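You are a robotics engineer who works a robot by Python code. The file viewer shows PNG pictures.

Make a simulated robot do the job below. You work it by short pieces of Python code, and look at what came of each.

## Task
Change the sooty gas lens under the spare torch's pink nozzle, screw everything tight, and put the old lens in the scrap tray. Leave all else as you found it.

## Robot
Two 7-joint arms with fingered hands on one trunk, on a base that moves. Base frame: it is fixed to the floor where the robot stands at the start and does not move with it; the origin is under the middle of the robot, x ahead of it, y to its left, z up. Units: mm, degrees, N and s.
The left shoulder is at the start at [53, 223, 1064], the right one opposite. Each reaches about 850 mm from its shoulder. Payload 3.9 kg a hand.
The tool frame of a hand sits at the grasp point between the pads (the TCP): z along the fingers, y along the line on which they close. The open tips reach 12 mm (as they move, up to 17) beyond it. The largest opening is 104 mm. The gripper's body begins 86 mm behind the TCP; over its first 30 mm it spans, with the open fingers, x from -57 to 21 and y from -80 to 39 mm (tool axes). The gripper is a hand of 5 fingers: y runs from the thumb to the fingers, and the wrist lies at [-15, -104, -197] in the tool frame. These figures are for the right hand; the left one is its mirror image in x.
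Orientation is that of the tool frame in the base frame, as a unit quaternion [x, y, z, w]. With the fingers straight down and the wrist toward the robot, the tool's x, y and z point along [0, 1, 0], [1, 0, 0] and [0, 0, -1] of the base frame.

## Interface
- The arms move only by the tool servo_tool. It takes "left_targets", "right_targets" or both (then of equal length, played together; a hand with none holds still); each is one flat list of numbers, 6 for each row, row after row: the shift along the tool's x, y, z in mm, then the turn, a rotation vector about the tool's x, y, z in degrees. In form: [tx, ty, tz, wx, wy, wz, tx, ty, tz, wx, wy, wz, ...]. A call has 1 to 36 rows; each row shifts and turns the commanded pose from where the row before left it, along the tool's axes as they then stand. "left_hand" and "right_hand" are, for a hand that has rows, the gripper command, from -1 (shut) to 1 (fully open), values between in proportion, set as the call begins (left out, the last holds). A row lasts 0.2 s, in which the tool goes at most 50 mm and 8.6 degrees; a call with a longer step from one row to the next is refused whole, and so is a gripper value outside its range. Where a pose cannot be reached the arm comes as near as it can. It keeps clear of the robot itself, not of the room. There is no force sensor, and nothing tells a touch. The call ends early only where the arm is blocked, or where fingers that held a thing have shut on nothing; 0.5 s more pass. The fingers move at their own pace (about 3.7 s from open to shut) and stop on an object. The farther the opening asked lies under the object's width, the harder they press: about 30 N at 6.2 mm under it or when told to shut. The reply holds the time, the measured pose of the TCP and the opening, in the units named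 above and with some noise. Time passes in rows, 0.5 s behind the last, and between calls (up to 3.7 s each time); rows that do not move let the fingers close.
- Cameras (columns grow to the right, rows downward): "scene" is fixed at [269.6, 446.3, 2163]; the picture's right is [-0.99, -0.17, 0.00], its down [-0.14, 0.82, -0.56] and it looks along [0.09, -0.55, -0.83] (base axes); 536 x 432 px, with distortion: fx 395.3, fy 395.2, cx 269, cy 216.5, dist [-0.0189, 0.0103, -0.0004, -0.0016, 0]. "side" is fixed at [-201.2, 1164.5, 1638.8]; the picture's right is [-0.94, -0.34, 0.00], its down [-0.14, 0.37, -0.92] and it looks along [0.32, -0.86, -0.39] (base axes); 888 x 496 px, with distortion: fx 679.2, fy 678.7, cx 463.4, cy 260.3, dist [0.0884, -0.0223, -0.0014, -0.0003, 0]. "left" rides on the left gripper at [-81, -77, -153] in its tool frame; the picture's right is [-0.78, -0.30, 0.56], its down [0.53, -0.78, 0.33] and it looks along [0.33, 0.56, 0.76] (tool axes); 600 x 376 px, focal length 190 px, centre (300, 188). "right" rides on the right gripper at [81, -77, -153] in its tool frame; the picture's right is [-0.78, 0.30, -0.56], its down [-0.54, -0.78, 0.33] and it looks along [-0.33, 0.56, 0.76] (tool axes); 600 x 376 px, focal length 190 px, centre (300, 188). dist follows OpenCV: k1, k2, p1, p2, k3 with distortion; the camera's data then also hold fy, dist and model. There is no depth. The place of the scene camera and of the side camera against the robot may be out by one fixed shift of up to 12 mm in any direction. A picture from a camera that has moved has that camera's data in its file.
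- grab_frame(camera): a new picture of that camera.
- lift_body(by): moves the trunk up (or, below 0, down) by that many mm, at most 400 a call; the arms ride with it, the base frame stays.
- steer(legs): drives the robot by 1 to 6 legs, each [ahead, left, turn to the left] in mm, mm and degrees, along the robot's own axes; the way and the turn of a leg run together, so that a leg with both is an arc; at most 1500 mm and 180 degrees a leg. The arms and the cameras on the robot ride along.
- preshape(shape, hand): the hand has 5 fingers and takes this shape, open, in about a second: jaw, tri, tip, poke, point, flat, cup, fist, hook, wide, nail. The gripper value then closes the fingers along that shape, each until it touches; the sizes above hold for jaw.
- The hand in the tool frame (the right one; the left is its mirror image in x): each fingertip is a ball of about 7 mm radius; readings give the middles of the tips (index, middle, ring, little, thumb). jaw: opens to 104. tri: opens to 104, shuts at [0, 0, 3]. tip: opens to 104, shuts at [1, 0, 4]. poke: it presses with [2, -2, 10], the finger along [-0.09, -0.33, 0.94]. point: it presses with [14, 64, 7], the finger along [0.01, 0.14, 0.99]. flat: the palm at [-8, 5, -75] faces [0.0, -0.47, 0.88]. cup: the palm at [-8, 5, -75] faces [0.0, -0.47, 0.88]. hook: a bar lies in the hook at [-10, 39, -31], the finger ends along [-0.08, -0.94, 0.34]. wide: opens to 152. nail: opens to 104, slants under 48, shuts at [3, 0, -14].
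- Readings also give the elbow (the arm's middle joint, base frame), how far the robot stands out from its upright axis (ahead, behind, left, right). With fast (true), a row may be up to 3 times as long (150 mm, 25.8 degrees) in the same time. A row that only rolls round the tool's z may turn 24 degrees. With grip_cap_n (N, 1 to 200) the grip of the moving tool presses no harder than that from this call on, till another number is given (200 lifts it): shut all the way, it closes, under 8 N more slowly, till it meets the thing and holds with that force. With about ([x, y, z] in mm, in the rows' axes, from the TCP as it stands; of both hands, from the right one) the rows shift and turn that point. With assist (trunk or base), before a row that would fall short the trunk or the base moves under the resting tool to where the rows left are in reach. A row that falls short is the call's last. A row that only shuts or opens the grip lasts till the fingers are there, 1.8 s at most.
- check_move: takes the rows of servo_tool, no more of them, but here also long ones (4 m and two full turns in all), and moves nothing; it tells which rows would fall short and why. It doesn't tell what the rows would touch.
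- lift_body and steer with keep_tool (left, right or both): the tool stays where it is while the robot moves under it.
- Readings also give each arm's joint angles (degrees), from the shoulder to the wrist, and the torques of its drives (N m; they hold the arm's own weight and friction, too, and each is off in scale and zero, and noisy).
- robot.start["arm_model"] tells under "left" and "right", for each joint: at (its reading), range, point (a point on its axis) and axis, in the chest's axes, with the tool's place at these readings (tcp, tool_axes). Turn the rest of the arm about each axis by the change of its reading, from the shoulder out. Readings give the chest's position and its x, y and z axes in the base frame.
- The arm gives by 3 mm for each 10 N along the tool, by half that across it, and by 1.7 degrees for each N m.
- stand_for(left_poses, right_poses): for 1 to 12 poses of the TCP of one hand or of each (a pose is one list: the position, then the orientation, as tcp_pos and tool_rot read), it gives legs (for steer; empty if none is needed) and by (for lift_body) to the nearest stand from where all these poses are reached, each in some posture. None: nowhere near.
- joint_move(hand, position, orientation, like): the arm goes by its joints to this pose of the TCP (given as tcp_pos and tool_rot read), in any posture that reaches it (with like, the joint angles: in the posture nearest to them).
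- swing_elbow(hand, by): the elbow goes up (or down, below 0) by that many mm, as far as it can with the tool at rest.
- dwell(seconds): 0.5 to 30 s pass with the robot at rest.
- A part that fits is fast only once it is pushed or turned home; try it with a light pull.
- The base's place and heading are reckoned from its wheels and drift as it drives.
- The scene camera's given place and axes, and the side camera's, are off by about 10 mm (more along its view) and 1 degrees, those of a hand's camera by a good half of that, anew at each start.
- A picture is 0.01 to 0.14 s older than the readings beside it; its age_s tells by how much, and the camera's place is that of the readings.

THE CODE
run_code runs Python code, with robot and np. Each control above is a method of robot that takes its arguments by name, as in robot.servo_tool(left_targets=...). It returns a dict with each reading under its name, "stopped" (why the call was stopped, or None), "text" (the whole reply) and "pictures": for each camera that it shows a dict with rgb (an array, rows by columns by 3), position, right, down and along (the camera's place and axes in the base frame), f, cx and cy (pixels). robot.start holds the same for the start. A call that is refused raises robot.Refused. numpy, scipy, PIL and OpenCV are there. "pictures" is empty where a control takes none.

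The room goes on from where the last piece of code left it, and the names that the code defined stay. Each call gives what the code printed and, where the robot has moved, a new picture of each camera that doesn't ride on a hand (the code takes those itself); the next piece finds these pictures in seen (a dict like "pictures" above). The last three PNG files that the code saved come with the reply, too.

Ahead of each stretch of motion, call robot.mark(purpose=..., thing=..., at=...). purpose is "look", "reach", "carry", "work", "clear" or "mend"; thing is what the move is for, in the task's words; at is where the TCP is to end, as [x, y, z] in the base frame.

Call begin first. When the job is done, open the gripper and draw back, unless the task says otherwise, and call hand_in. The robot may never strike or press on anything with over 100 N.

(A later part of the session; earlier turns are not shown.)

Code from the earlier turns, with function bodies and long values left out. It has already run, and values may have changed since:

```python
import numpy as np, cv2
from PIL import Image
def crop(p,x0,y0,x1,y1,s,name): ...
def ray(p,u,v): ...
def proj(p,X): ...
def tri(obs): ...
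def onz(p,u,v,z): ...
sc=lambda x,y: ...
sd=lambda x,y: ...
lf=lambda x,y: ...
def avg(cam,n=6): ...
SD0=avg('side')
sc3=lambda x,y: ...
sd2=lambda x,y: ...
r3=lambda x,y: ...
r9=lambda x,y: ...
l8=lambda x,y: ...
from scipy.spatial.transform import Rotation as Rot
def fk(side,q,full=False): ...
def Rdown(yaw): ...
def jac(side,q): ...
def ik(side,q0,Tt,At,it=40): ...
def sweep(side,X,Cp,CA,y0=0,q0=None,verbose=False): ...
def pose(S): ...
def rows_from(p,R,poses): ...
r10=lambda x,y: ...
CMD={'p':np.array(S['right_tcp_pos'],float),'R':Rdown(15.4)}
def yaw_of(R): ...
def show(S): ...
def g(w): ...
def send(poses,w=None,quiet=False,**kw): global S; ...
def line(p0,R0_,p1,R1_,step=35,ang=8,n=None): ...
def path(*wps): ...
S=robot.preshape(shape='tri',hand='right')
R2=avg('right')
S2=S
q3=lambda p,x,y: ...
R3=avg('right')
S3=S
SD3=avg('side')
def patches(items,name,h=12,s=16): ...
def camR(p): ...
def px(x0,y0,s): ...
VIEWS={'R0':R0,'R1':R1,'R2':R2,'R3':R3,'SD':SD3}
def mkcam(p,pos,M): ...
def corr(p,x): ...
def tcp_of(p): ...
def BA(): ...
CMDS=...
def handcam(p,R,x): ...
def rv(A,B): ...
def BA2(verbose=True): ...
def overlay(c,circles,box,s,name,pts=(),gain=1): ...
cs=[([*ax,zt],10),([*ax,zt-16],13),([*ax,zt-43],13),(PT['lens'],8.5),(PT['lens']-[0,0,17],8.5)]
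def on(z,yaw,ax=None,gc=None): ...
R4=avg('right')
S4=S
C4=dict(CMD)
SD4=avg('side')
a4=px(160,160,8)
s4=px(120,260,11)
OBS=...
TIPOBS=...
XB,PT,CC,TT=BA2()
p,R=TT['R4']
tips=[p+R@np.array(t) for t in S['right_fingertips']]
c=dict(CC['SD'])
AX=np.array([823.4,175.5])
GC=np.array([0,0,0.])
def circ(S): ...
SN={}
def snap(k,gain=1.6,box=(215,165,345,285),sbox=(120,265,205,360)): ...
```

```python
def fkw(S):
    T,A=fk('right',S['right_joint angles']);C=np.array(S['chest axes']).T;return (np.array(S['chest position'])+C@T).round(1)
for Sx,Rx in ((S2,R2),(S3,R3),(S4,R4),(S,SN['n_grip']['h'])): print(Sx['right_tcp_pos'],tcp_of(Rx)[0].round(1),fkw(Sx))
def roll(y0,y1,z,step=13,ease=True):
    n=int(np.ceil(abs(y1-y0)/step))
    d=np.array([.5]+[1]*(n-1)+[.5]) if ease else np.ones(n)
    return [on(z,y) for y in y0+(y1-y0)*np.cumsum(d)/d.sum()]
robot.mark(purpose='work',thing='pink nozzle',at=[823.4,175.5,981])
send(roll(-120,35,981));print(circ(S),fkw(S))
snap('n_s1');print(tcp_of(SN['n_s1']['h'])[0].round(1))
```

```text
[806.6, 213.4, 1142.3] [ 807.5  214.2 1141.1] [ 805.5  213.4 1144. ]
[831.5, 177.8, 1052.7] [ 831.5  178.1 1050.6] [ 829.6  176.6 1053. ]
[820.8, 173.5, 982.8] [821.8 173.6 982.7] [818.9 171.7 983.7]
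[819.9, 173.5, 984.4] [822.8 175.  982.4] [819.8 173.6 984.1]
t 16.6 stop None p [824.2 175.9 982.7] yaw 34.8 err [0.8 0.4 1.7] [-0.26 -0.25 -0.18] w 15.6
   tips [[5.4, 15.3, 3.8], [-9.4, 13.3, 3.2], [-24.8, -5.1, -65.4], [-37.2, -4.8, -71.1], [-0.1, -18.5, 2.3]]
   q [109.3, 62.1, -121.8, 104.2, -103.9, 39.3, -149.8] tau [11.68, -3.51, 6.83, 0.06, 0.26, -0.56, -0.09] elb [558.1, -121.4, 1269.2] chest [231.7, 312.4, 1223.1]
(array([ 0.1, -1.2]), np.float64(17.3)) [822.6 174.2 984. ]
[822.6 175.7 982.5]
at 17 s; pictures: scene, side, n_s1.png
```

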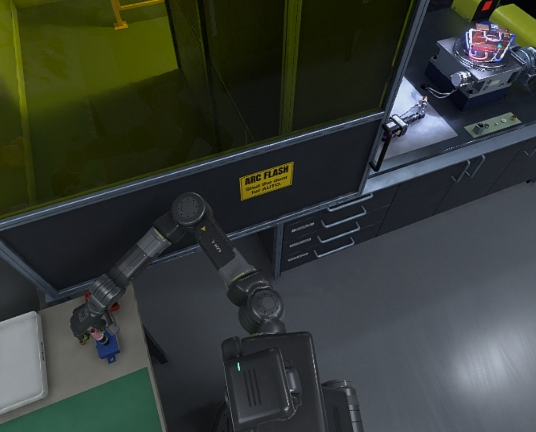

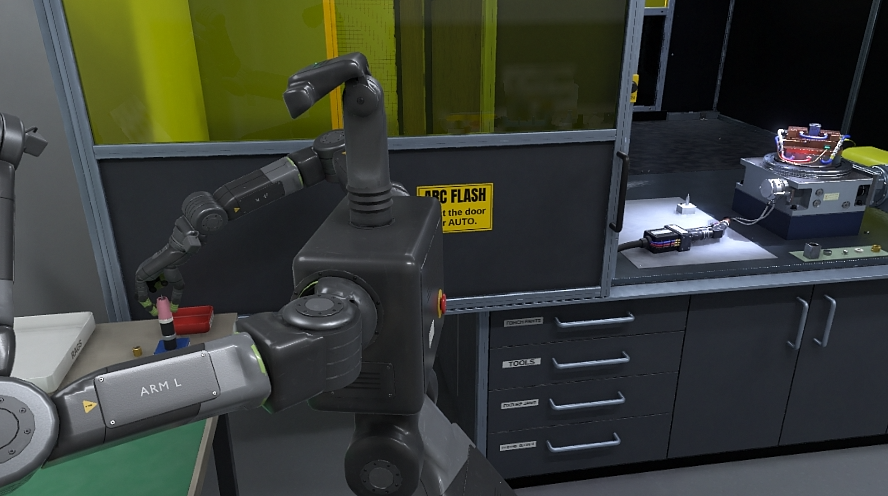

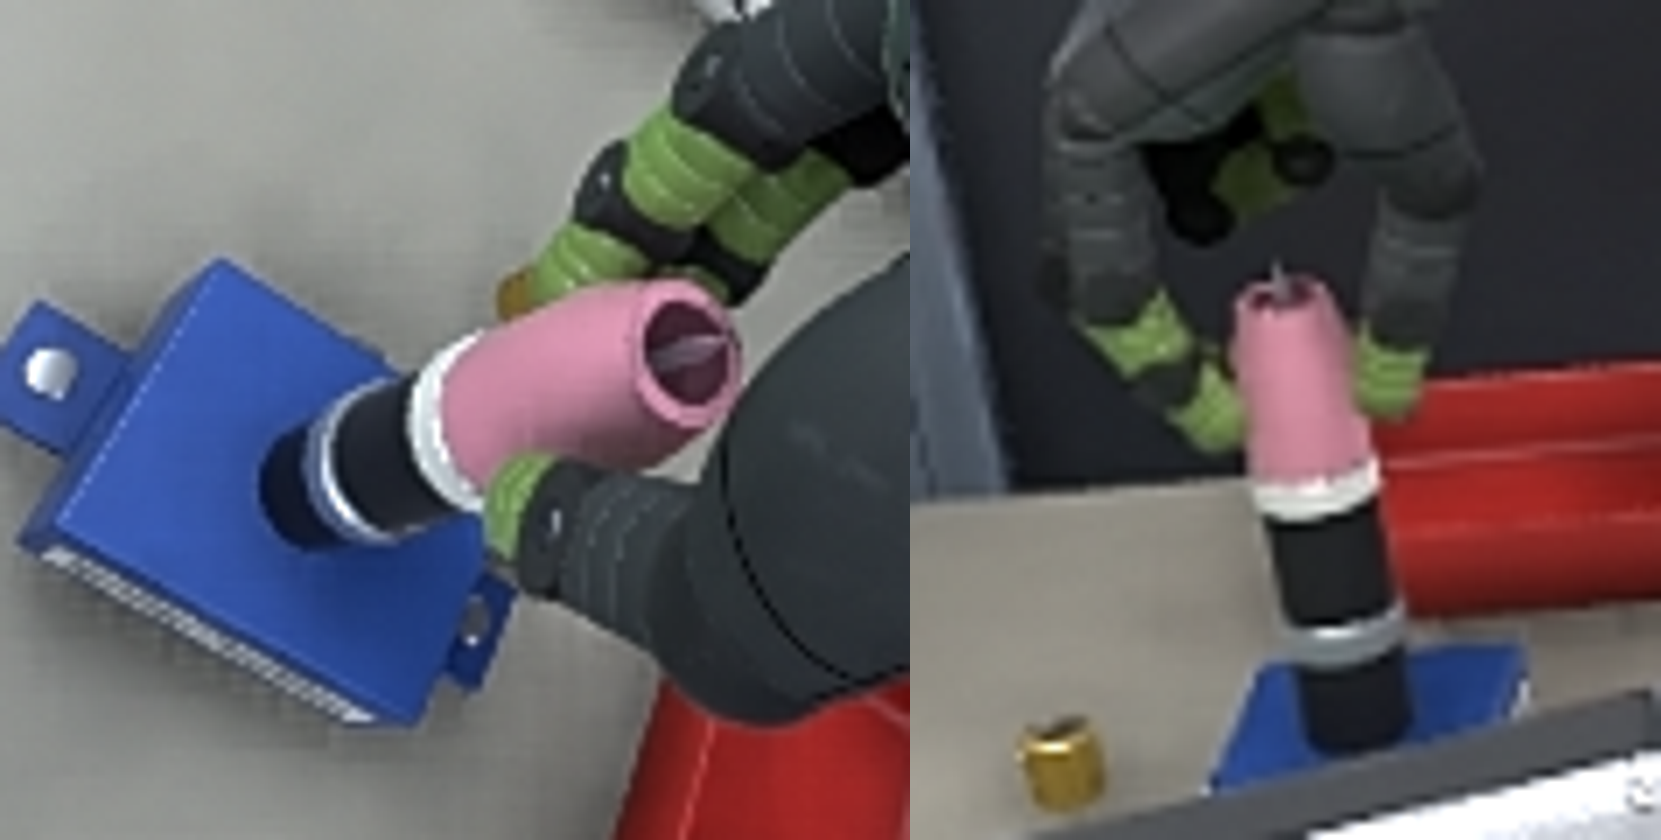

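```python
def sidecmp(ps,name,box=(150,290,180,335),s=16,gain=1.3):
    x0,y0,x1,y1=box
    Image.fromarray(np.hstack([np.array(Image.fromarray(np.clip(p['rgb'][y0:y1,x0:x1]*gain,0,255).astype(np.uint8)).resize(((x1-x0)*s,(y1-y0)*s),Image.BICUBIC)) for p in ps])).save(name)
sidecmp([SD0,SD3,SN['n_s1']['s']],'a.png')
from scipy.ndimage import map_coordinates
def prof(p,zs,off=(0,0)):
    uv=proj(CC['SD'],np.c_[np.tile(PT['noz'][:2]+off,(len(zs),1)),zs])
    return np.stack([map_coordinates(p['rgb'][...,i],[uv[:,1],uv[:,0]],order=1) for i in range(3)],1)
dv=CC['SD']['position'][:2]-PT['noz'][:2];dv/=np.linalg.norm(dv)
def fprof(p,zs,r_=13,angs=range(-40,41,10)):
    return np.mean([prof(p,zs,r_*(Rot.from_euler('z',a,degrees=True).as_matrix()[:2,:2]@dv)) for a in angs],0)
for p in (SD0,SD3,SN['n_s1']['s']):
    print(fprof(p,np.arange(954,970.))[:,1].round());print('  ',fprof(p,np.arange(1002,1016.),-9,(-60,-50,-40,40,50,60))[:,0].round())
```

```text
[ 84. 132. 164. 180. 178. 175. 176. 176. 168. 149. 128. 115. 109. 110.
 111. 111.]
   [133. 133. 138. 126.  90.  54.  41.  36.  36.  36.  36.  36.  36.  36.]
[ 78. 122. 152. 166. 165. 163. 164. 166. 160. 142. 120. 107. 101. 101.
 102. 103.]
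   [113. 111. 114. 104.  74.  45.  34.  30.  30.  30.  30.  29.  29.  29.]
[ 78. 121. 151. 165. 164. 161. 164. 164. 155. 137. 119. 106. 100. 100.
 100. 100.]
   [95. 92. 92. 89. 77. 61. 45. 33. 29. 29. 29. 29. 29. 29.]
at 17 s; pictures: a.png
```

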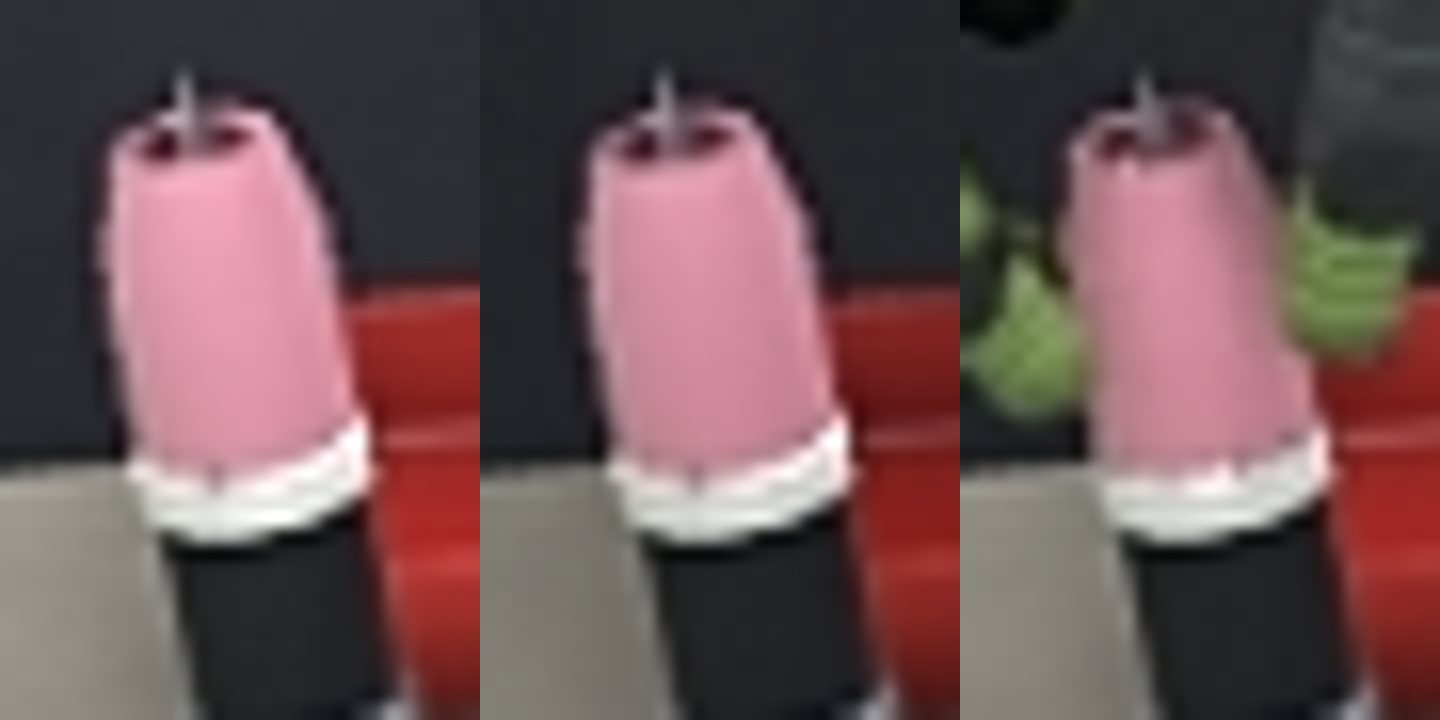

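```python
def hold(n=1): return [(CMD['p'].copy(),CMD['R'].copy())]*n
def rows_from(p,R,poses):
    out=[]
    for p2,R2 in poses:
        out+=list(R.T@(np.array(p2)-p))+list(np.degrees(Rot.from_matrix(R.T@R2).as_rotvec()));p,R=np.array(p2,float),R2
    return [round(float(x),5) for x in out]
send(hold(),w=38)
if S['right_gripper_width']>33:
    send(roll(35,-120,981,20));snap('n_b1')
    send(hold(),w=0);print(circ(S))
    if not S['stopped']:
        send([on(982,-114),on(983,-106)]+roll(-106,35,983));print(circ(S))
        snap('n_s2')
        sidecmp([SD3,SN['n_s1']['s'],SN['n_s2']['s']],'a.png')
        for p in (SN['n_s1']['s'],SN['n_s2']['s']):
            print(fprof(p,np.arange(954,970.))[:,1].round());print('  ',fprof(p,np.arange(1002,1016.),-9,(-60,-50,-40,40,50,60))[:,0].round())
```

```text
t 18.9 stop None p [822.5 175.1 981.5] yaw 34.8 err [-0.9 -0.4  0.5] [-0.31 -0.1  -0.18] w 39.2
   tips [[9.1, 26.0, 3.9], [-9.1, 26.2, 3.8], [-24.5, -7.7, -55.7], [-35.7, -8.3, -61.6], [0.7, -26.8, 3.6]]
   q [109.3, 62.2, -121.8, 104.4, -104.2, 39.4, -149.4] tau [12.73, -2.8, 6.4, -0.88, -0.31, -0.45, -0.07] elb [557.9, -121.1, 1263.9] chest [231.7, 312.6, 1223.1]
t 21.7 stop None p [821.5 174.7 983. ] yaw -119.8 err [-1.9 -0.8  2. ] [-0.3  0.2  0.2] w 39.1
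   tips [[9.1, 26.0, 3.9], [-9.1, 26.2, 3.8], [-24.5, -7.7, -55.7], [-35.7, -8.3, -61.6], [0.7, -26.8, 3.6]]
   q [99.8, 25.3, -117.3, 62.9, -79.0, 109.9, -12.2] tau [17.82, 0.42, 4.68, -1.89, -0.27, 0.73, -0.15] elb [650.4, 69.3, 1261.6] chest [230.8, 312.4, 1222.2]
t 23.7 stop None p [821.2 175.  983.5] yaw -119.7 err [-2.2 -0.5  2.5] [-0.16  0.28  0.34] w 18.2
   tips [[10.3, 13.7, 4.0], [-8.0, 14.7, 4.0], [-25.2, -7.5, -61.2], [-36.0, -6.8, -67.1], [-0.2, -17.0, 1.6]]
   q [99.7, 25.2, -117.3, 62.6, -79.1, 109.9, -12.5] tau [17.68, -1.03, 4.76, -2.58, -0.22, 0.8, -0.09] elb [652.6, 69.9, 1261.6] chest [230.7, 312.3, 1222.2]
(array([ 0.4, -0. ]), np.float64(17.0))
t 27.2 stop None p [822.5 174.1 983.7] yaw 34.8 err [-0.9 -1.4  0.7] [ 0.21  0.15 -0.18] w 16.3
   tips [[10.3, 13.7, 4.0], [-9.8, 13.5, 2.6], [-26.4, -4.2, -65.7], [-37.2, -4.5, -71.5], [0.6, -17.2, 3.5]]
   q [109.5, 62.4, -121.8, 104.1, -103.0, 39.4, -150.4] tau [13.43, -2.93, 7.9, -1.48, -0.5, -0.62, -0.09] elb [561.5, -120.5, 1266.1] chest [231.6, 312.1, 1221.5]
(array([ 0.4, -0.2]), np.float64(17.0))
[ 78. 121. 151. 165. 164. 161. 164. 164. 155. 137. 119. 106. 100. 100.
 100. 100.]
   [95. 92. 92. 89. 77. 61. 45. 33. 29. 29. 29. 29. 29. 29.]
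[ 77. 121. 150. 164. 163. 161. 163. 163. 152. 130. 111. 102.  98.  98.
  99.  99.]
   [105.  98.  93.  91.  85.  73.  54.  36.  30.  29.  29.  29.  29.  29.]
at 27 s; pictures: scene, side, n_b1.png, n_s2.png, a.png
```

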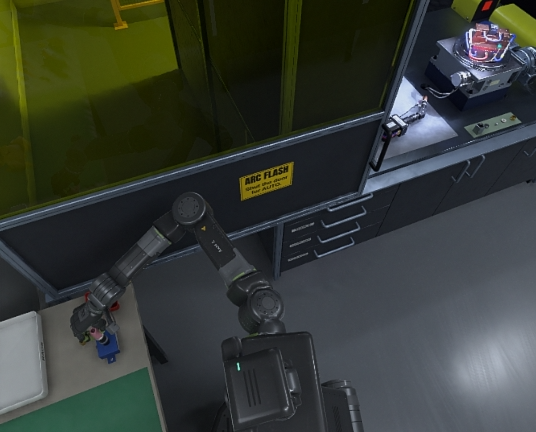

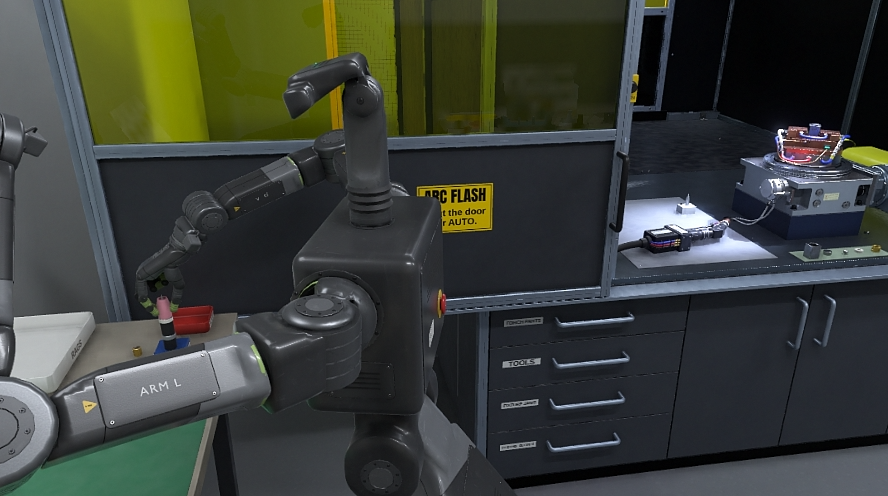

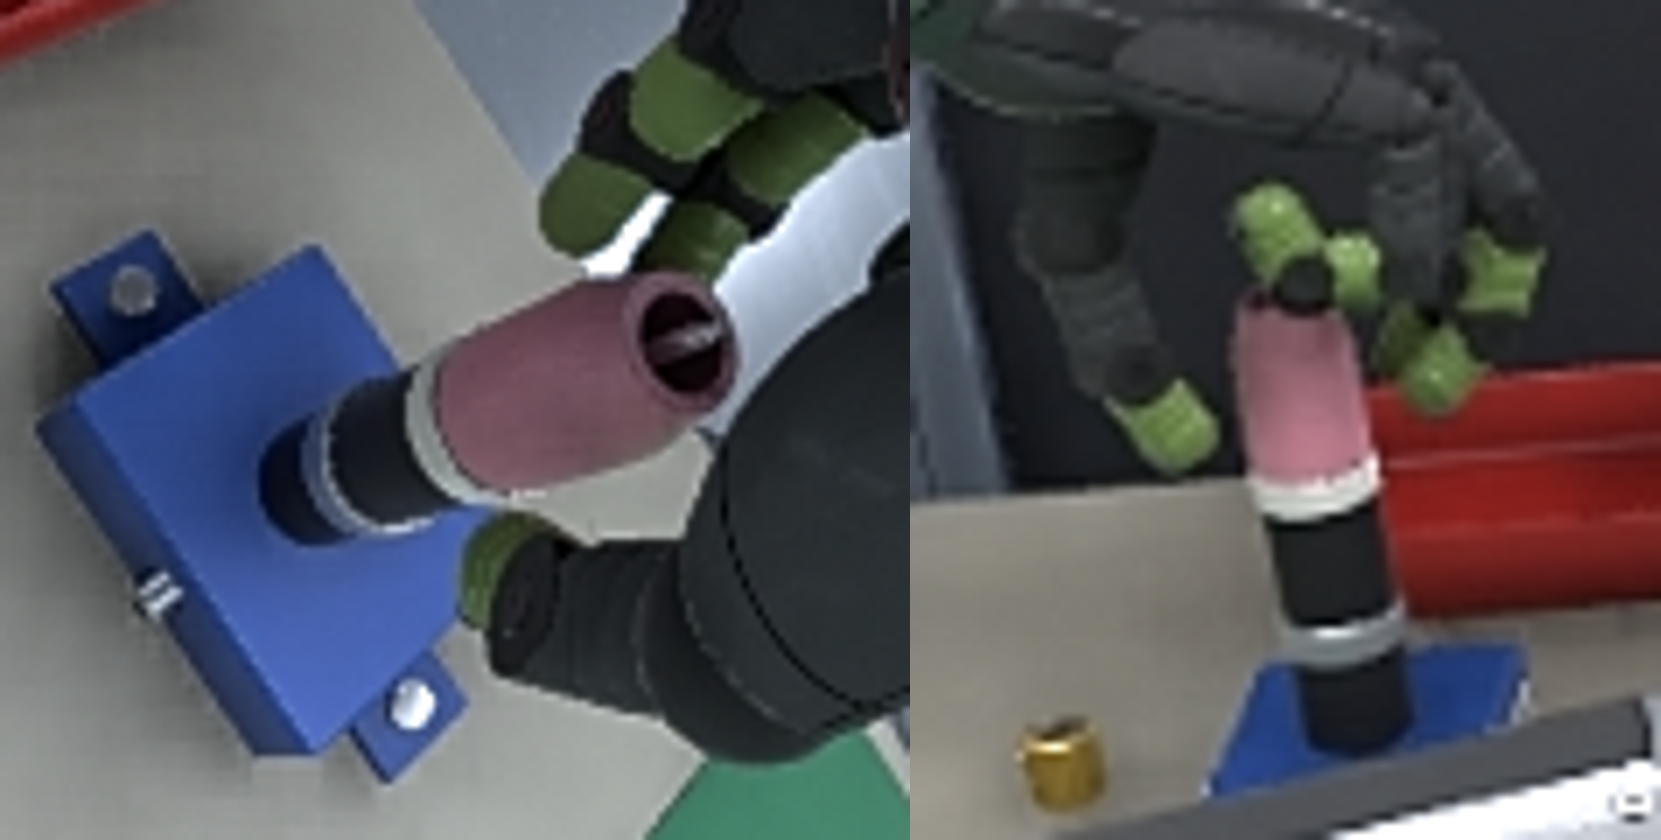

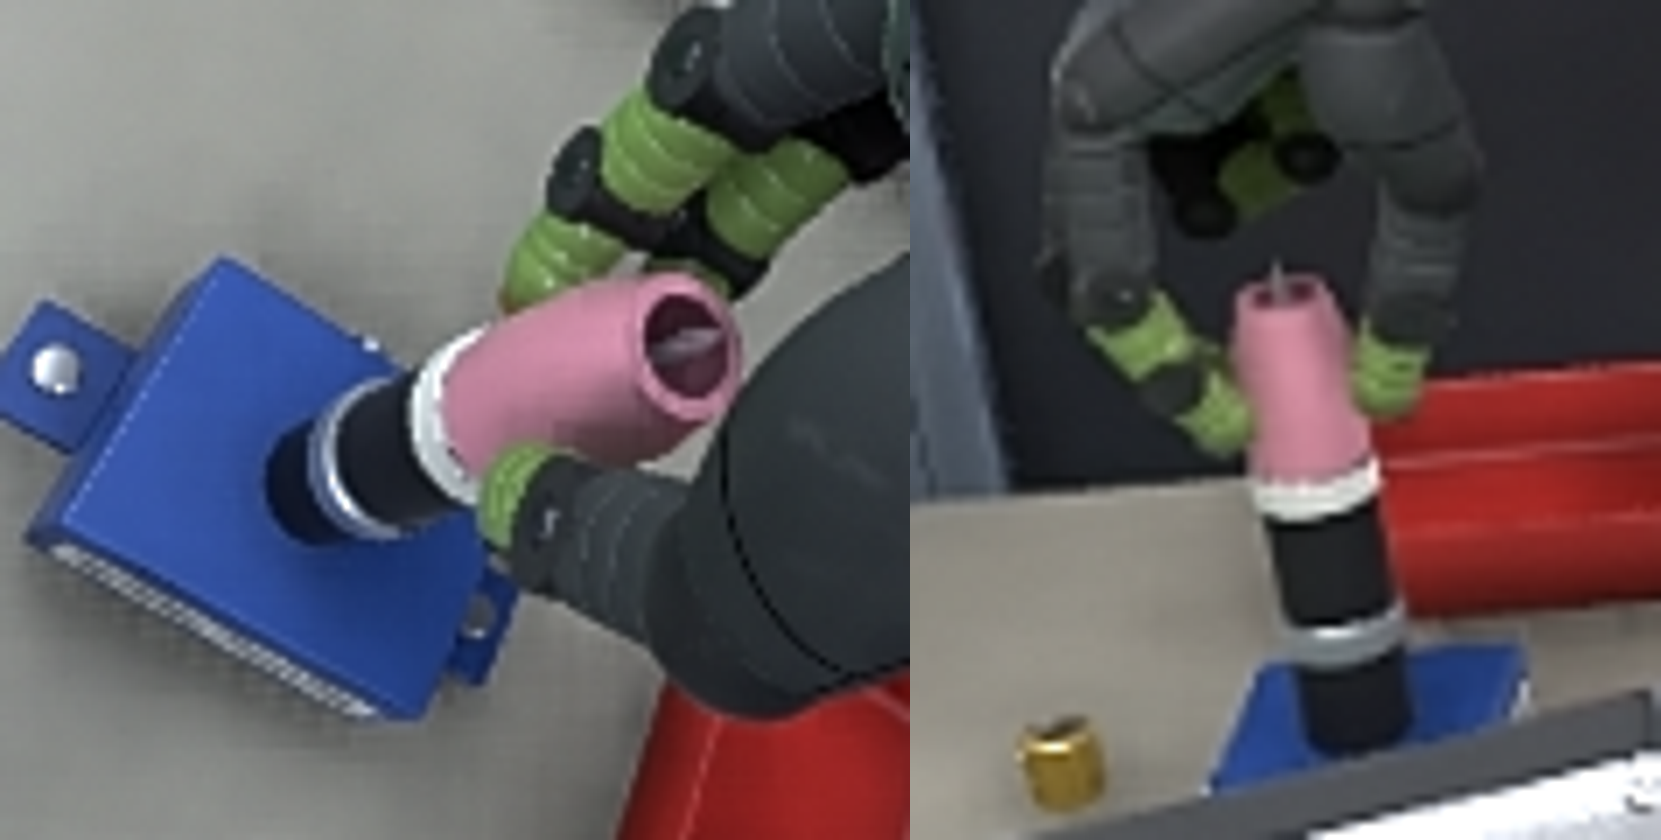

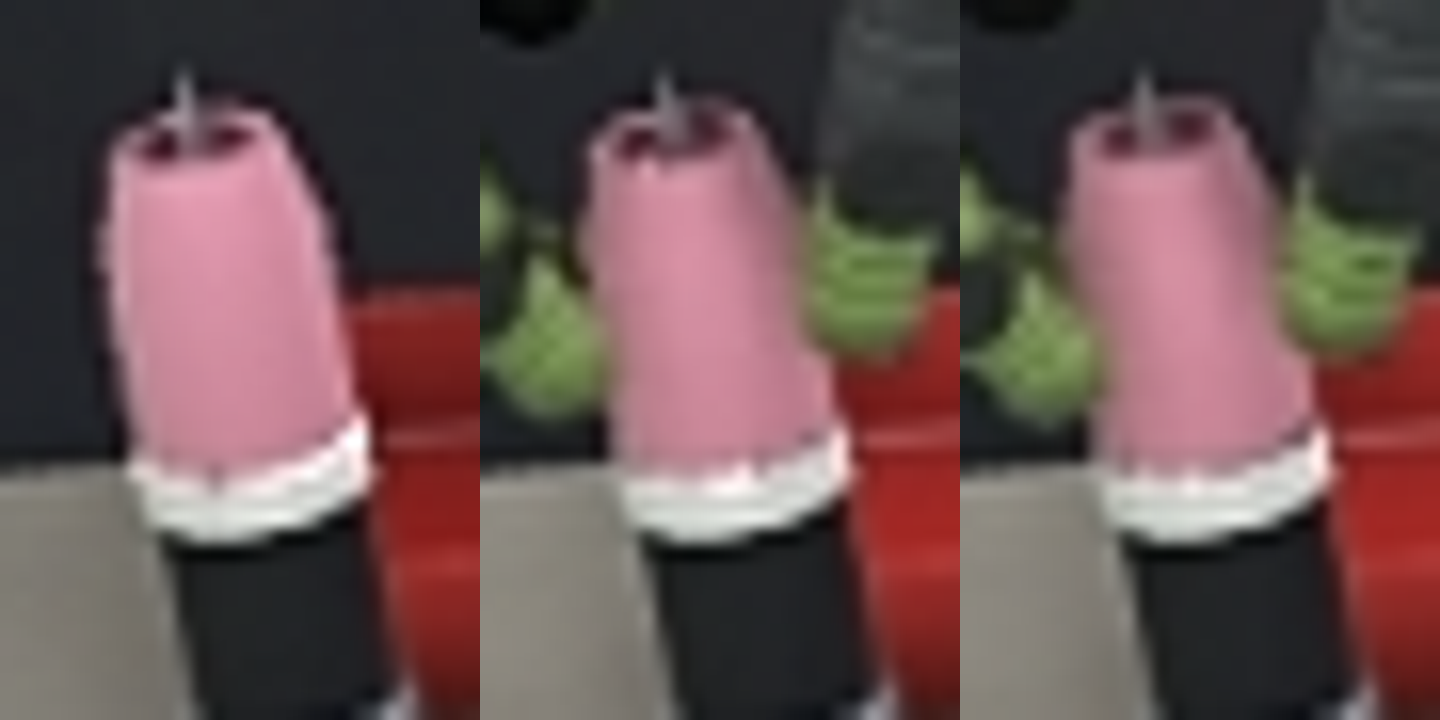

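```python
def ntop(p):
    zs=np.arange(1000,1022,.1);v=fprof(p,zs,-9,(-60,-50,-40,40,50,60));v=v[:,0]
    lo=v[-10:].mean();hi=np.percentile(v[:45],60);i=np.where(v>(lo+hi)/2)[0].max();return zs[i].round(2)
send([on(986,35)]);snap('n_p2')
print([ntop(p) for p in (SD0,SD3,SN['n_s1']['s'],SN['n_s2']['s'],SN['n_p2']['s'])])
```

```text
t 27.9 stop None p [822.3 174.2 984.1] yaw 34.8 err [-1.1 -1.3 -1.9] [ 0.21  0.15 -0.18] w 16.4
   tips [[9.1, 15.8, 3.4], [-9.4, 14.6, 3.4], [-26.4, -4.2, -65.7], [-37.2, -4.5, -71.5], [0.6, -17.2, 3.5]]
   q [109.6, 62.4, -121.7, 104.3, -103.0, 39.6, -150.2] tau [16.07, -2.97, 9.56, -1.41, -0.24, -1.01, -0.11] elb [556.4, -121.6, 1265.9] chest [231.1, 311.1, 1222.3]
[np.float64(1006.0), np.float64(1006.0), np.float64(1006.8), np.float64(1007.2), np.float64(1007.1)]
at 28 s; pictures: scene, side, n_p2.png
```

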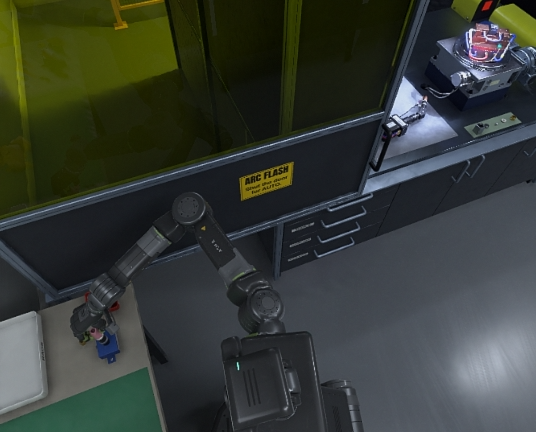

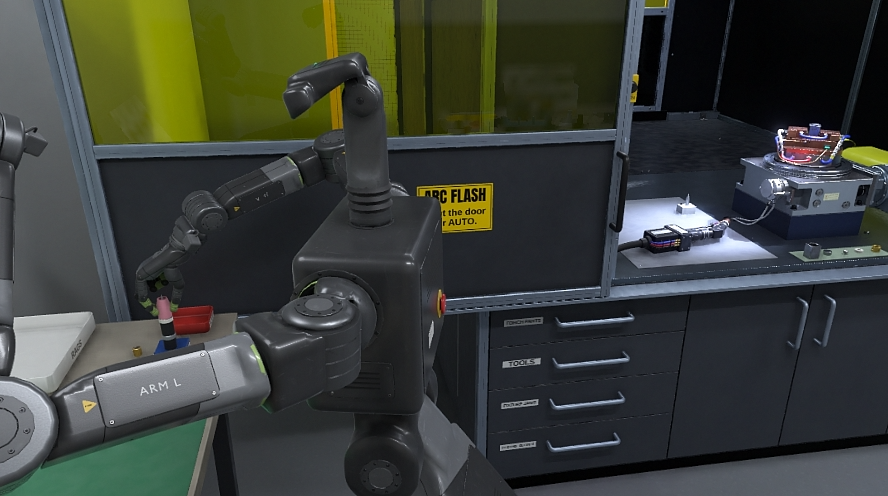

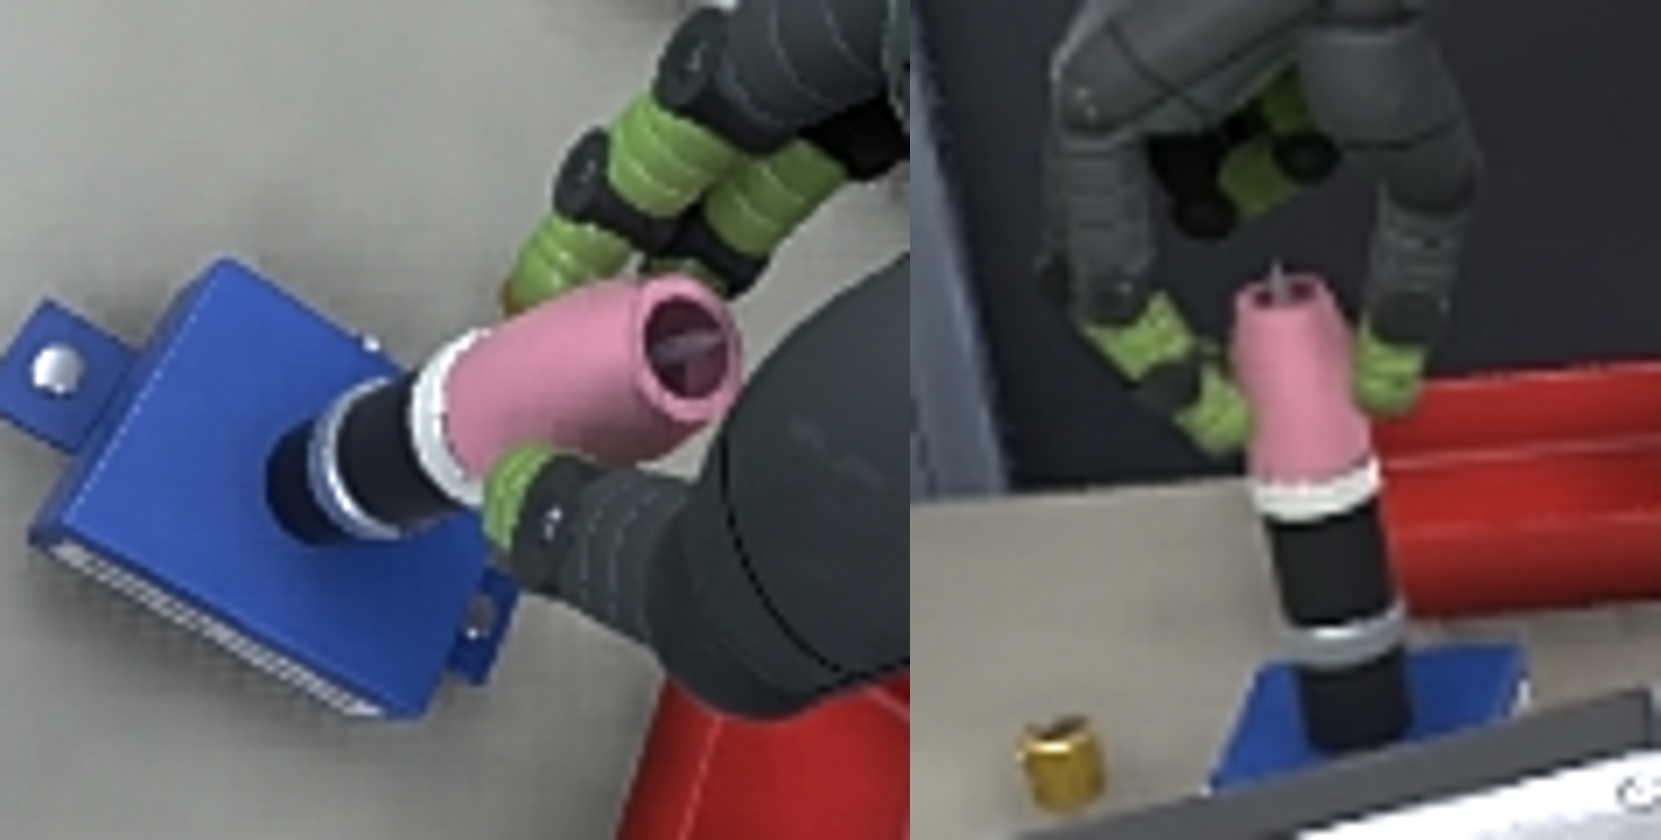

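```python
def unstroke(k,z,wopen,y0=-120,y1=35,pull=4.5):
    send(hold(),w=wopen,quiet=True)
    assert S['right_gripper_width']>wopen-5 and not S['stopped']
    send([on(z,y1-8)]+roll(y1-8,y0,z,20),quiet=True);assert not S['stopped']
    send(hold(),w=0,quiet=True);print('grip',S['right_gripper_width'],circ(S));assert not S['stopped']
    send(roll(y0,y1-16,z,14)+[on(z+pull/2,y1-8),on(z+pull,y1)]);snap(k)
last=1007.1
for i in (3,4):
    unstroke('n_s%d'%i,981+.6*(i-1),36)
    t=ntop(SN['n_s%d'%i]['s']);print('top',t)
    if t-last>1.5: break
    last=t
```

```text
grip 16.6 (array([ 1.3, -0.6]), np.float64(17.7))
t 38.0 stop None p [823.9 172.9 984.7] yaw 34.9 err [ 0.5 -2.6 -2. ] [-0.41 -0.04 -0.13] w 14.5
   tips [[9.4, 15.1, 4.0], [-5.1, 16.0, 4.1], [-25.2, -4.2, -65.5], [-36.8, -5.4, -69.4], [0.4, -17.0, 1.8]]
   q [111.2, 62.1, -123.2, 104.4, -103.0, 39.5, -150.1] tau [14.41, -4.07, 9.3, 1.25, 0.61, -1.38, 0.18] elb [556.8, -121.2, 1269.3] chest [233.3, 312.8, 1221.1]
top 1007.8
grip 18.2 (array([0.5, 0.7]), np.float64(17.1))
t 47.7 stop None p [821.8 173.9 986.9] yaw 35.0 err [-1.6 -1.6 -0.4] [ 0.11  0.2  -0.03] w 16.6
   tips [[9.5, 15.2, 3.4], [-9.4, 14.6, 3.9], [-25.3, -4.1, -65.9], [-36.7, -5.0, -70.7], [-0.9, -15.8, 2.1]]
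   q [110.1, 62.5, -122.1, 104.5, -102.8, 39.6, -150.4] tau [14.53, -2.98, 9.2, 0.08, 0.07, -0.89, 0.06] elb [555.5, -124.1, 1266.6] chest [232.7, 312.3, 1223.4]
top 1008.4
at 48 s; pictures: scene, side, n_s3.png, n_s4.png
```

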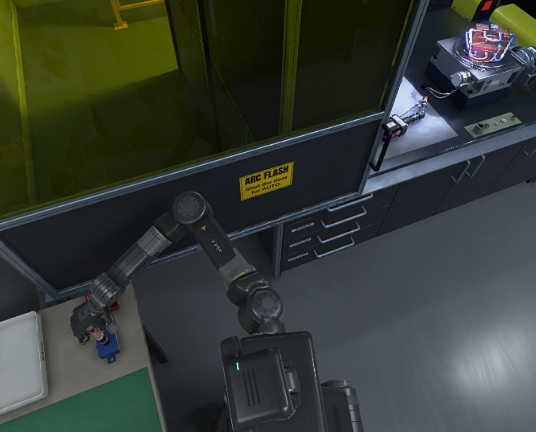

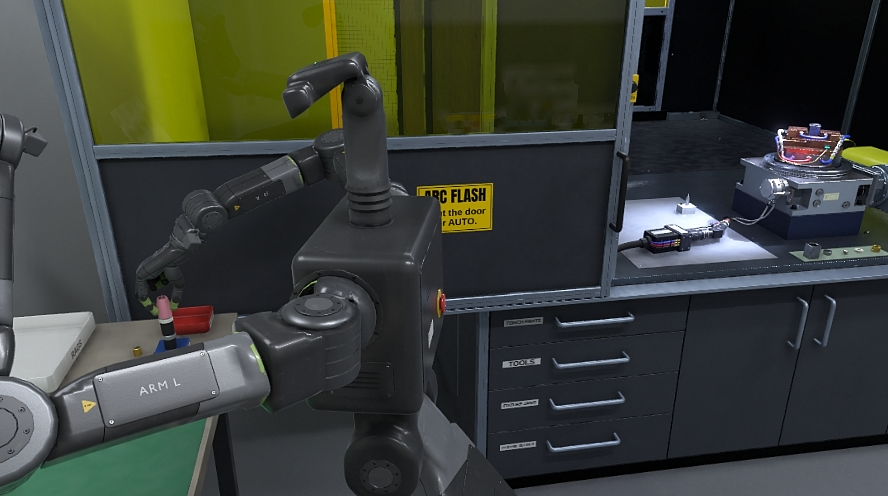

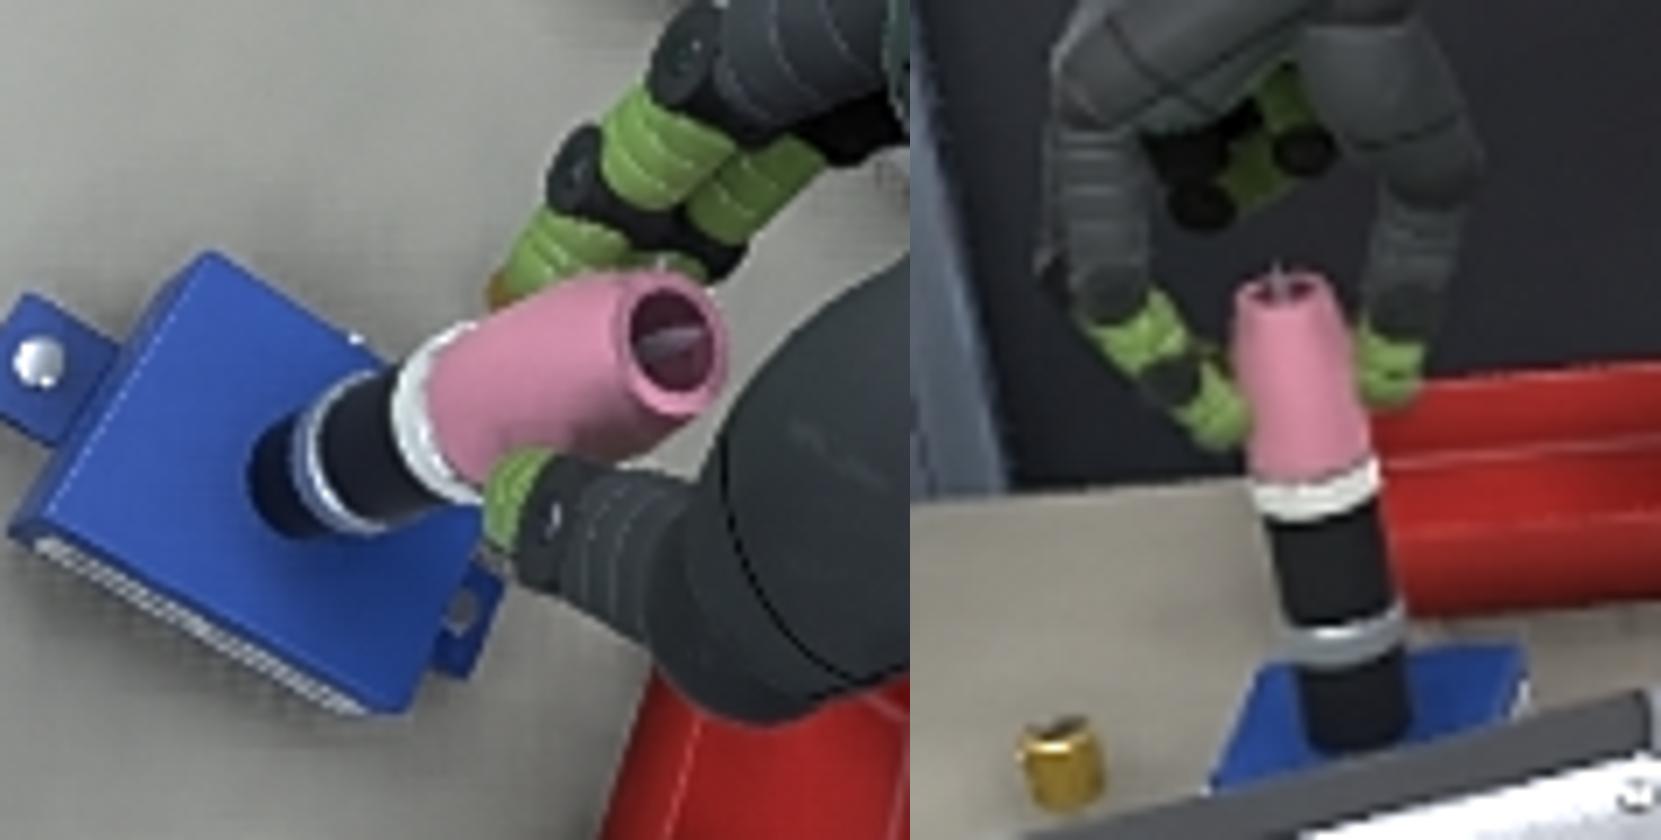

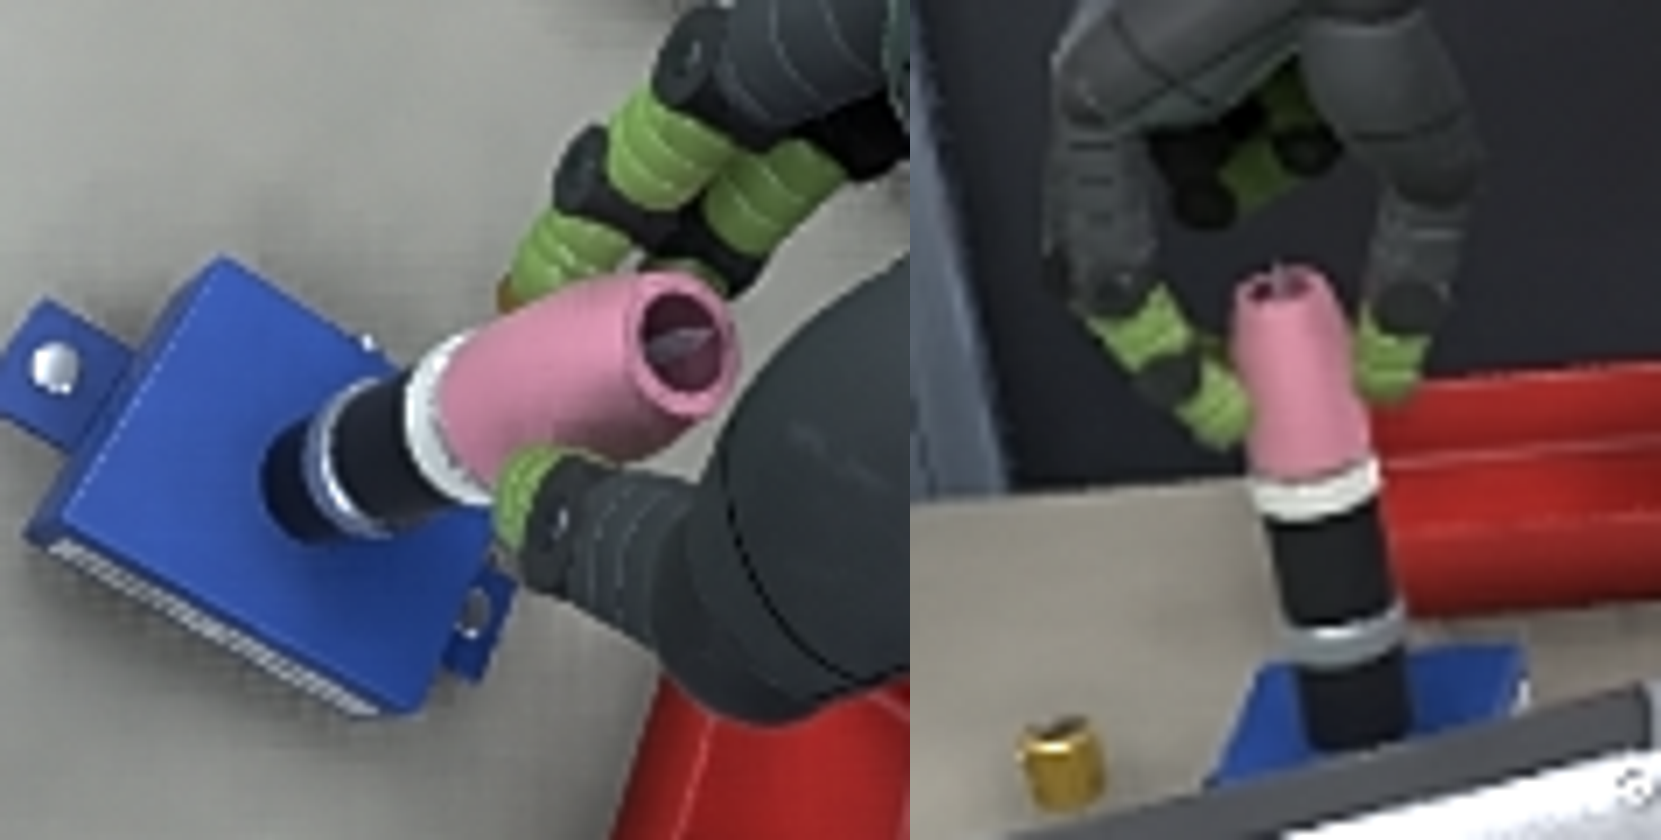

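```python
print(robot.check_move(right_targets=rows_from(CMD['p'],CMD['R'],roll(35,-135,984,20)+roll(-135,45,984,20)))['text'])
def cyaw(): return round(float(yaw_of(CMD['R'])),3)
def unstroke(k,z,wopen,y0=-135,y1=45,pull=4.5):
    send(hold(),w=wopen,quiet=True)
    assert S['right_gripper_width']>wopen-5 and not S['stopped']
    y=cyaw();send([on(z,y-8)]+roll(y-8,y0,z,20),quiet=True);assert not S['stopped']
    send(hold(),w=0,quiet=True);print('grip',S['right_gripper_width'],circ(S),S['right_tcp_pos'],S['right_joint angles']);assert not S['stopped']
    send(roll(y0,y1-16,z,15)+[on(z+pull/2,y1-8),on(z+pull,y1)]);snap(k)
for i in (5,6):
    unstroke('n_s%d'%i,981+last-1006,36)
    t=ntop(SN['n_s%d'%i]['s']);print('top',t)
    if t-last>1.3 or t-last<.3: break
    last=t
```

```text
every row is in reach
right fingertips at the last pose, as now bent (base frame): [[826.0, 192.0, 981.0], [839.0, 179.0, 981.0], [837.0, 155.0, 1051.0], [845.0, 145.0, 1055.0], [811.0, 163.0, 983.0]]
grip 16.0 (array([-0.6,  0.3]), np.float64(16.7)) [823.8, 175.4, 984.5] [97.7, 24.0, -115.7, 54.2, -73.1, 112.7, -3.2]
t 57.4 stop None p [823.2 174.2 985.7] yaw 44.7 err [-0.2 -1.3 -2.2] [-0.27  0.24 -0.28] w 14.2
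   tips [[8.9, 14.1, 3.5], [-8.5, 14.7, 3.6], [-25.4, -3.9, -66.0], [-37.4, -5.3, -71.4], [-1.0, -16.0, 3.4]]
   q [110.0, 62.4, -121.9, 101.1, -89.9, 37.7, -170.6] tau [15.48, -2.85, 10.11, -1.85, 0.01, -1.22, -0.03] elb [559.5, -122.9, 1269.5] chest [232.4, 312.3, 1220.7]
top 1009.8
at 57 s; pictures: scene, side, n_s5.png
```

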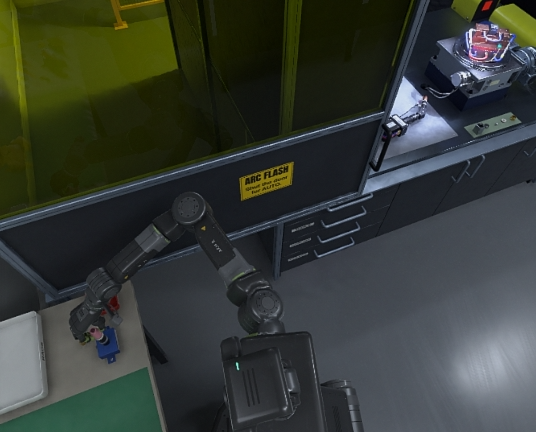

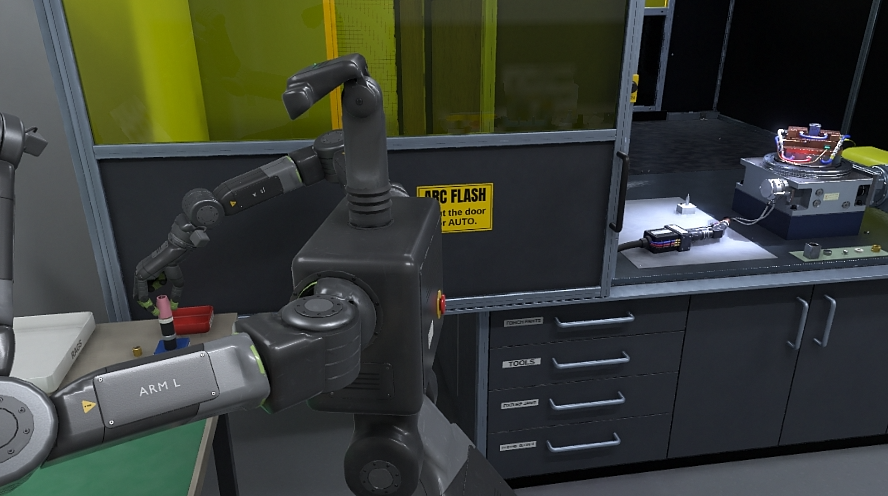

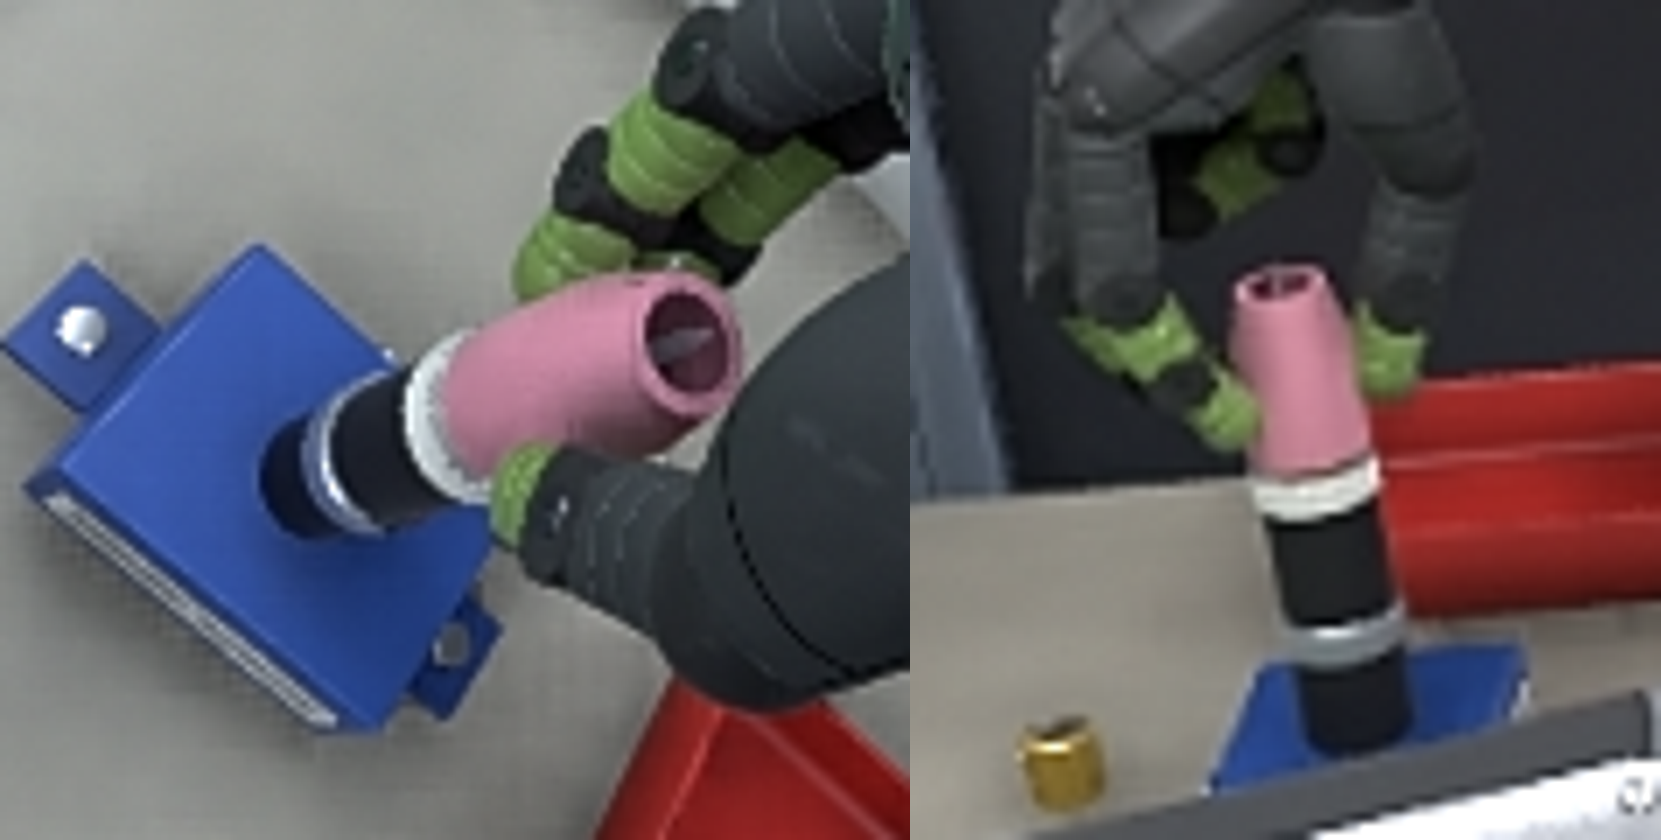

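```python
turned=800
for i in (6,7):
    unstroke('n_s%d'%i,981+turned/240,36,y0=-138,y1=42);turned+=180
    t=ntop(SN['n_s%d'%i]['s']);print('turned',turned,'top',t,'expected',1006+turned/240)
    if abs(t-1006-turned/240)>1.2 or S['right_joint torques'][2]<8.3: break
```

```text
grip 16.9 (array([0.1, 1. ]), np.float64(16.7)) [822.3, 176.9, 986.6] [98.5, 23.4, -117.2, 52.9, -70.2, 112.8, -1.5]
t 67.3 stop None p [824.4 171.2 987.9] yaw 41.8 err [ 1.  -4.3 -0.9] [-0.55 -0.38 -0.16] w 15.2
   tips [[7.5, 17.4, 3.7], [-9.5, 12.7, 3.4], [-25.3, -5.0, -65.9], [-36.7, -4.5, -70.8], [3.5, -16.2, 1.9]]
   q [111.5, 62.4, -123.6, 102.3, -94.2, 37.4, -164.2] tau [13.25, -5.39, 8.91, 3.13, 1.27, -1.15, 0.29] elb [556.1, -124.7, 1272.6] chest [232.9, 311.8, 1222.5]
turned 980 top 1009.5 expected 1010.0833333333334
grip 15.1 (array([1.4, 0.8]), np.float64(16.9)) [821.7, 177.9, 986.4] [98.3, 23.3, -117.5, 53.2, -70.0, 112.4, -1.5]
t 76.5 stop None p [820.9 172.6 990.9] yaw 42.2 err [-2.5 -2.9  1.3] [0.09 0.21 0.2 ] w 14.1
   tips [[7.3, 17.9, 3.9], [-11.1, 12.3, 3.6], [-24.5, -4.1, -66.4], [-37.4, -5.8, -69.7], [-0.5, -15.1, 2.0]]
   q [110.5, 62.7, -121.6, 101.8, -92.4, 38.5, -166.0] tau [11.96, -4.84, 7.31, -0.12, 0.46, -0.7, -0.03] elb [556.4, -124.6, 1265.7] chest [231.0, 313.2, 1221.8]
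turned 1160 top 1011.0 expected 1010.8333333333334
at 77 s; pictures: scene, side, n_s6.png, n_s7.png
```

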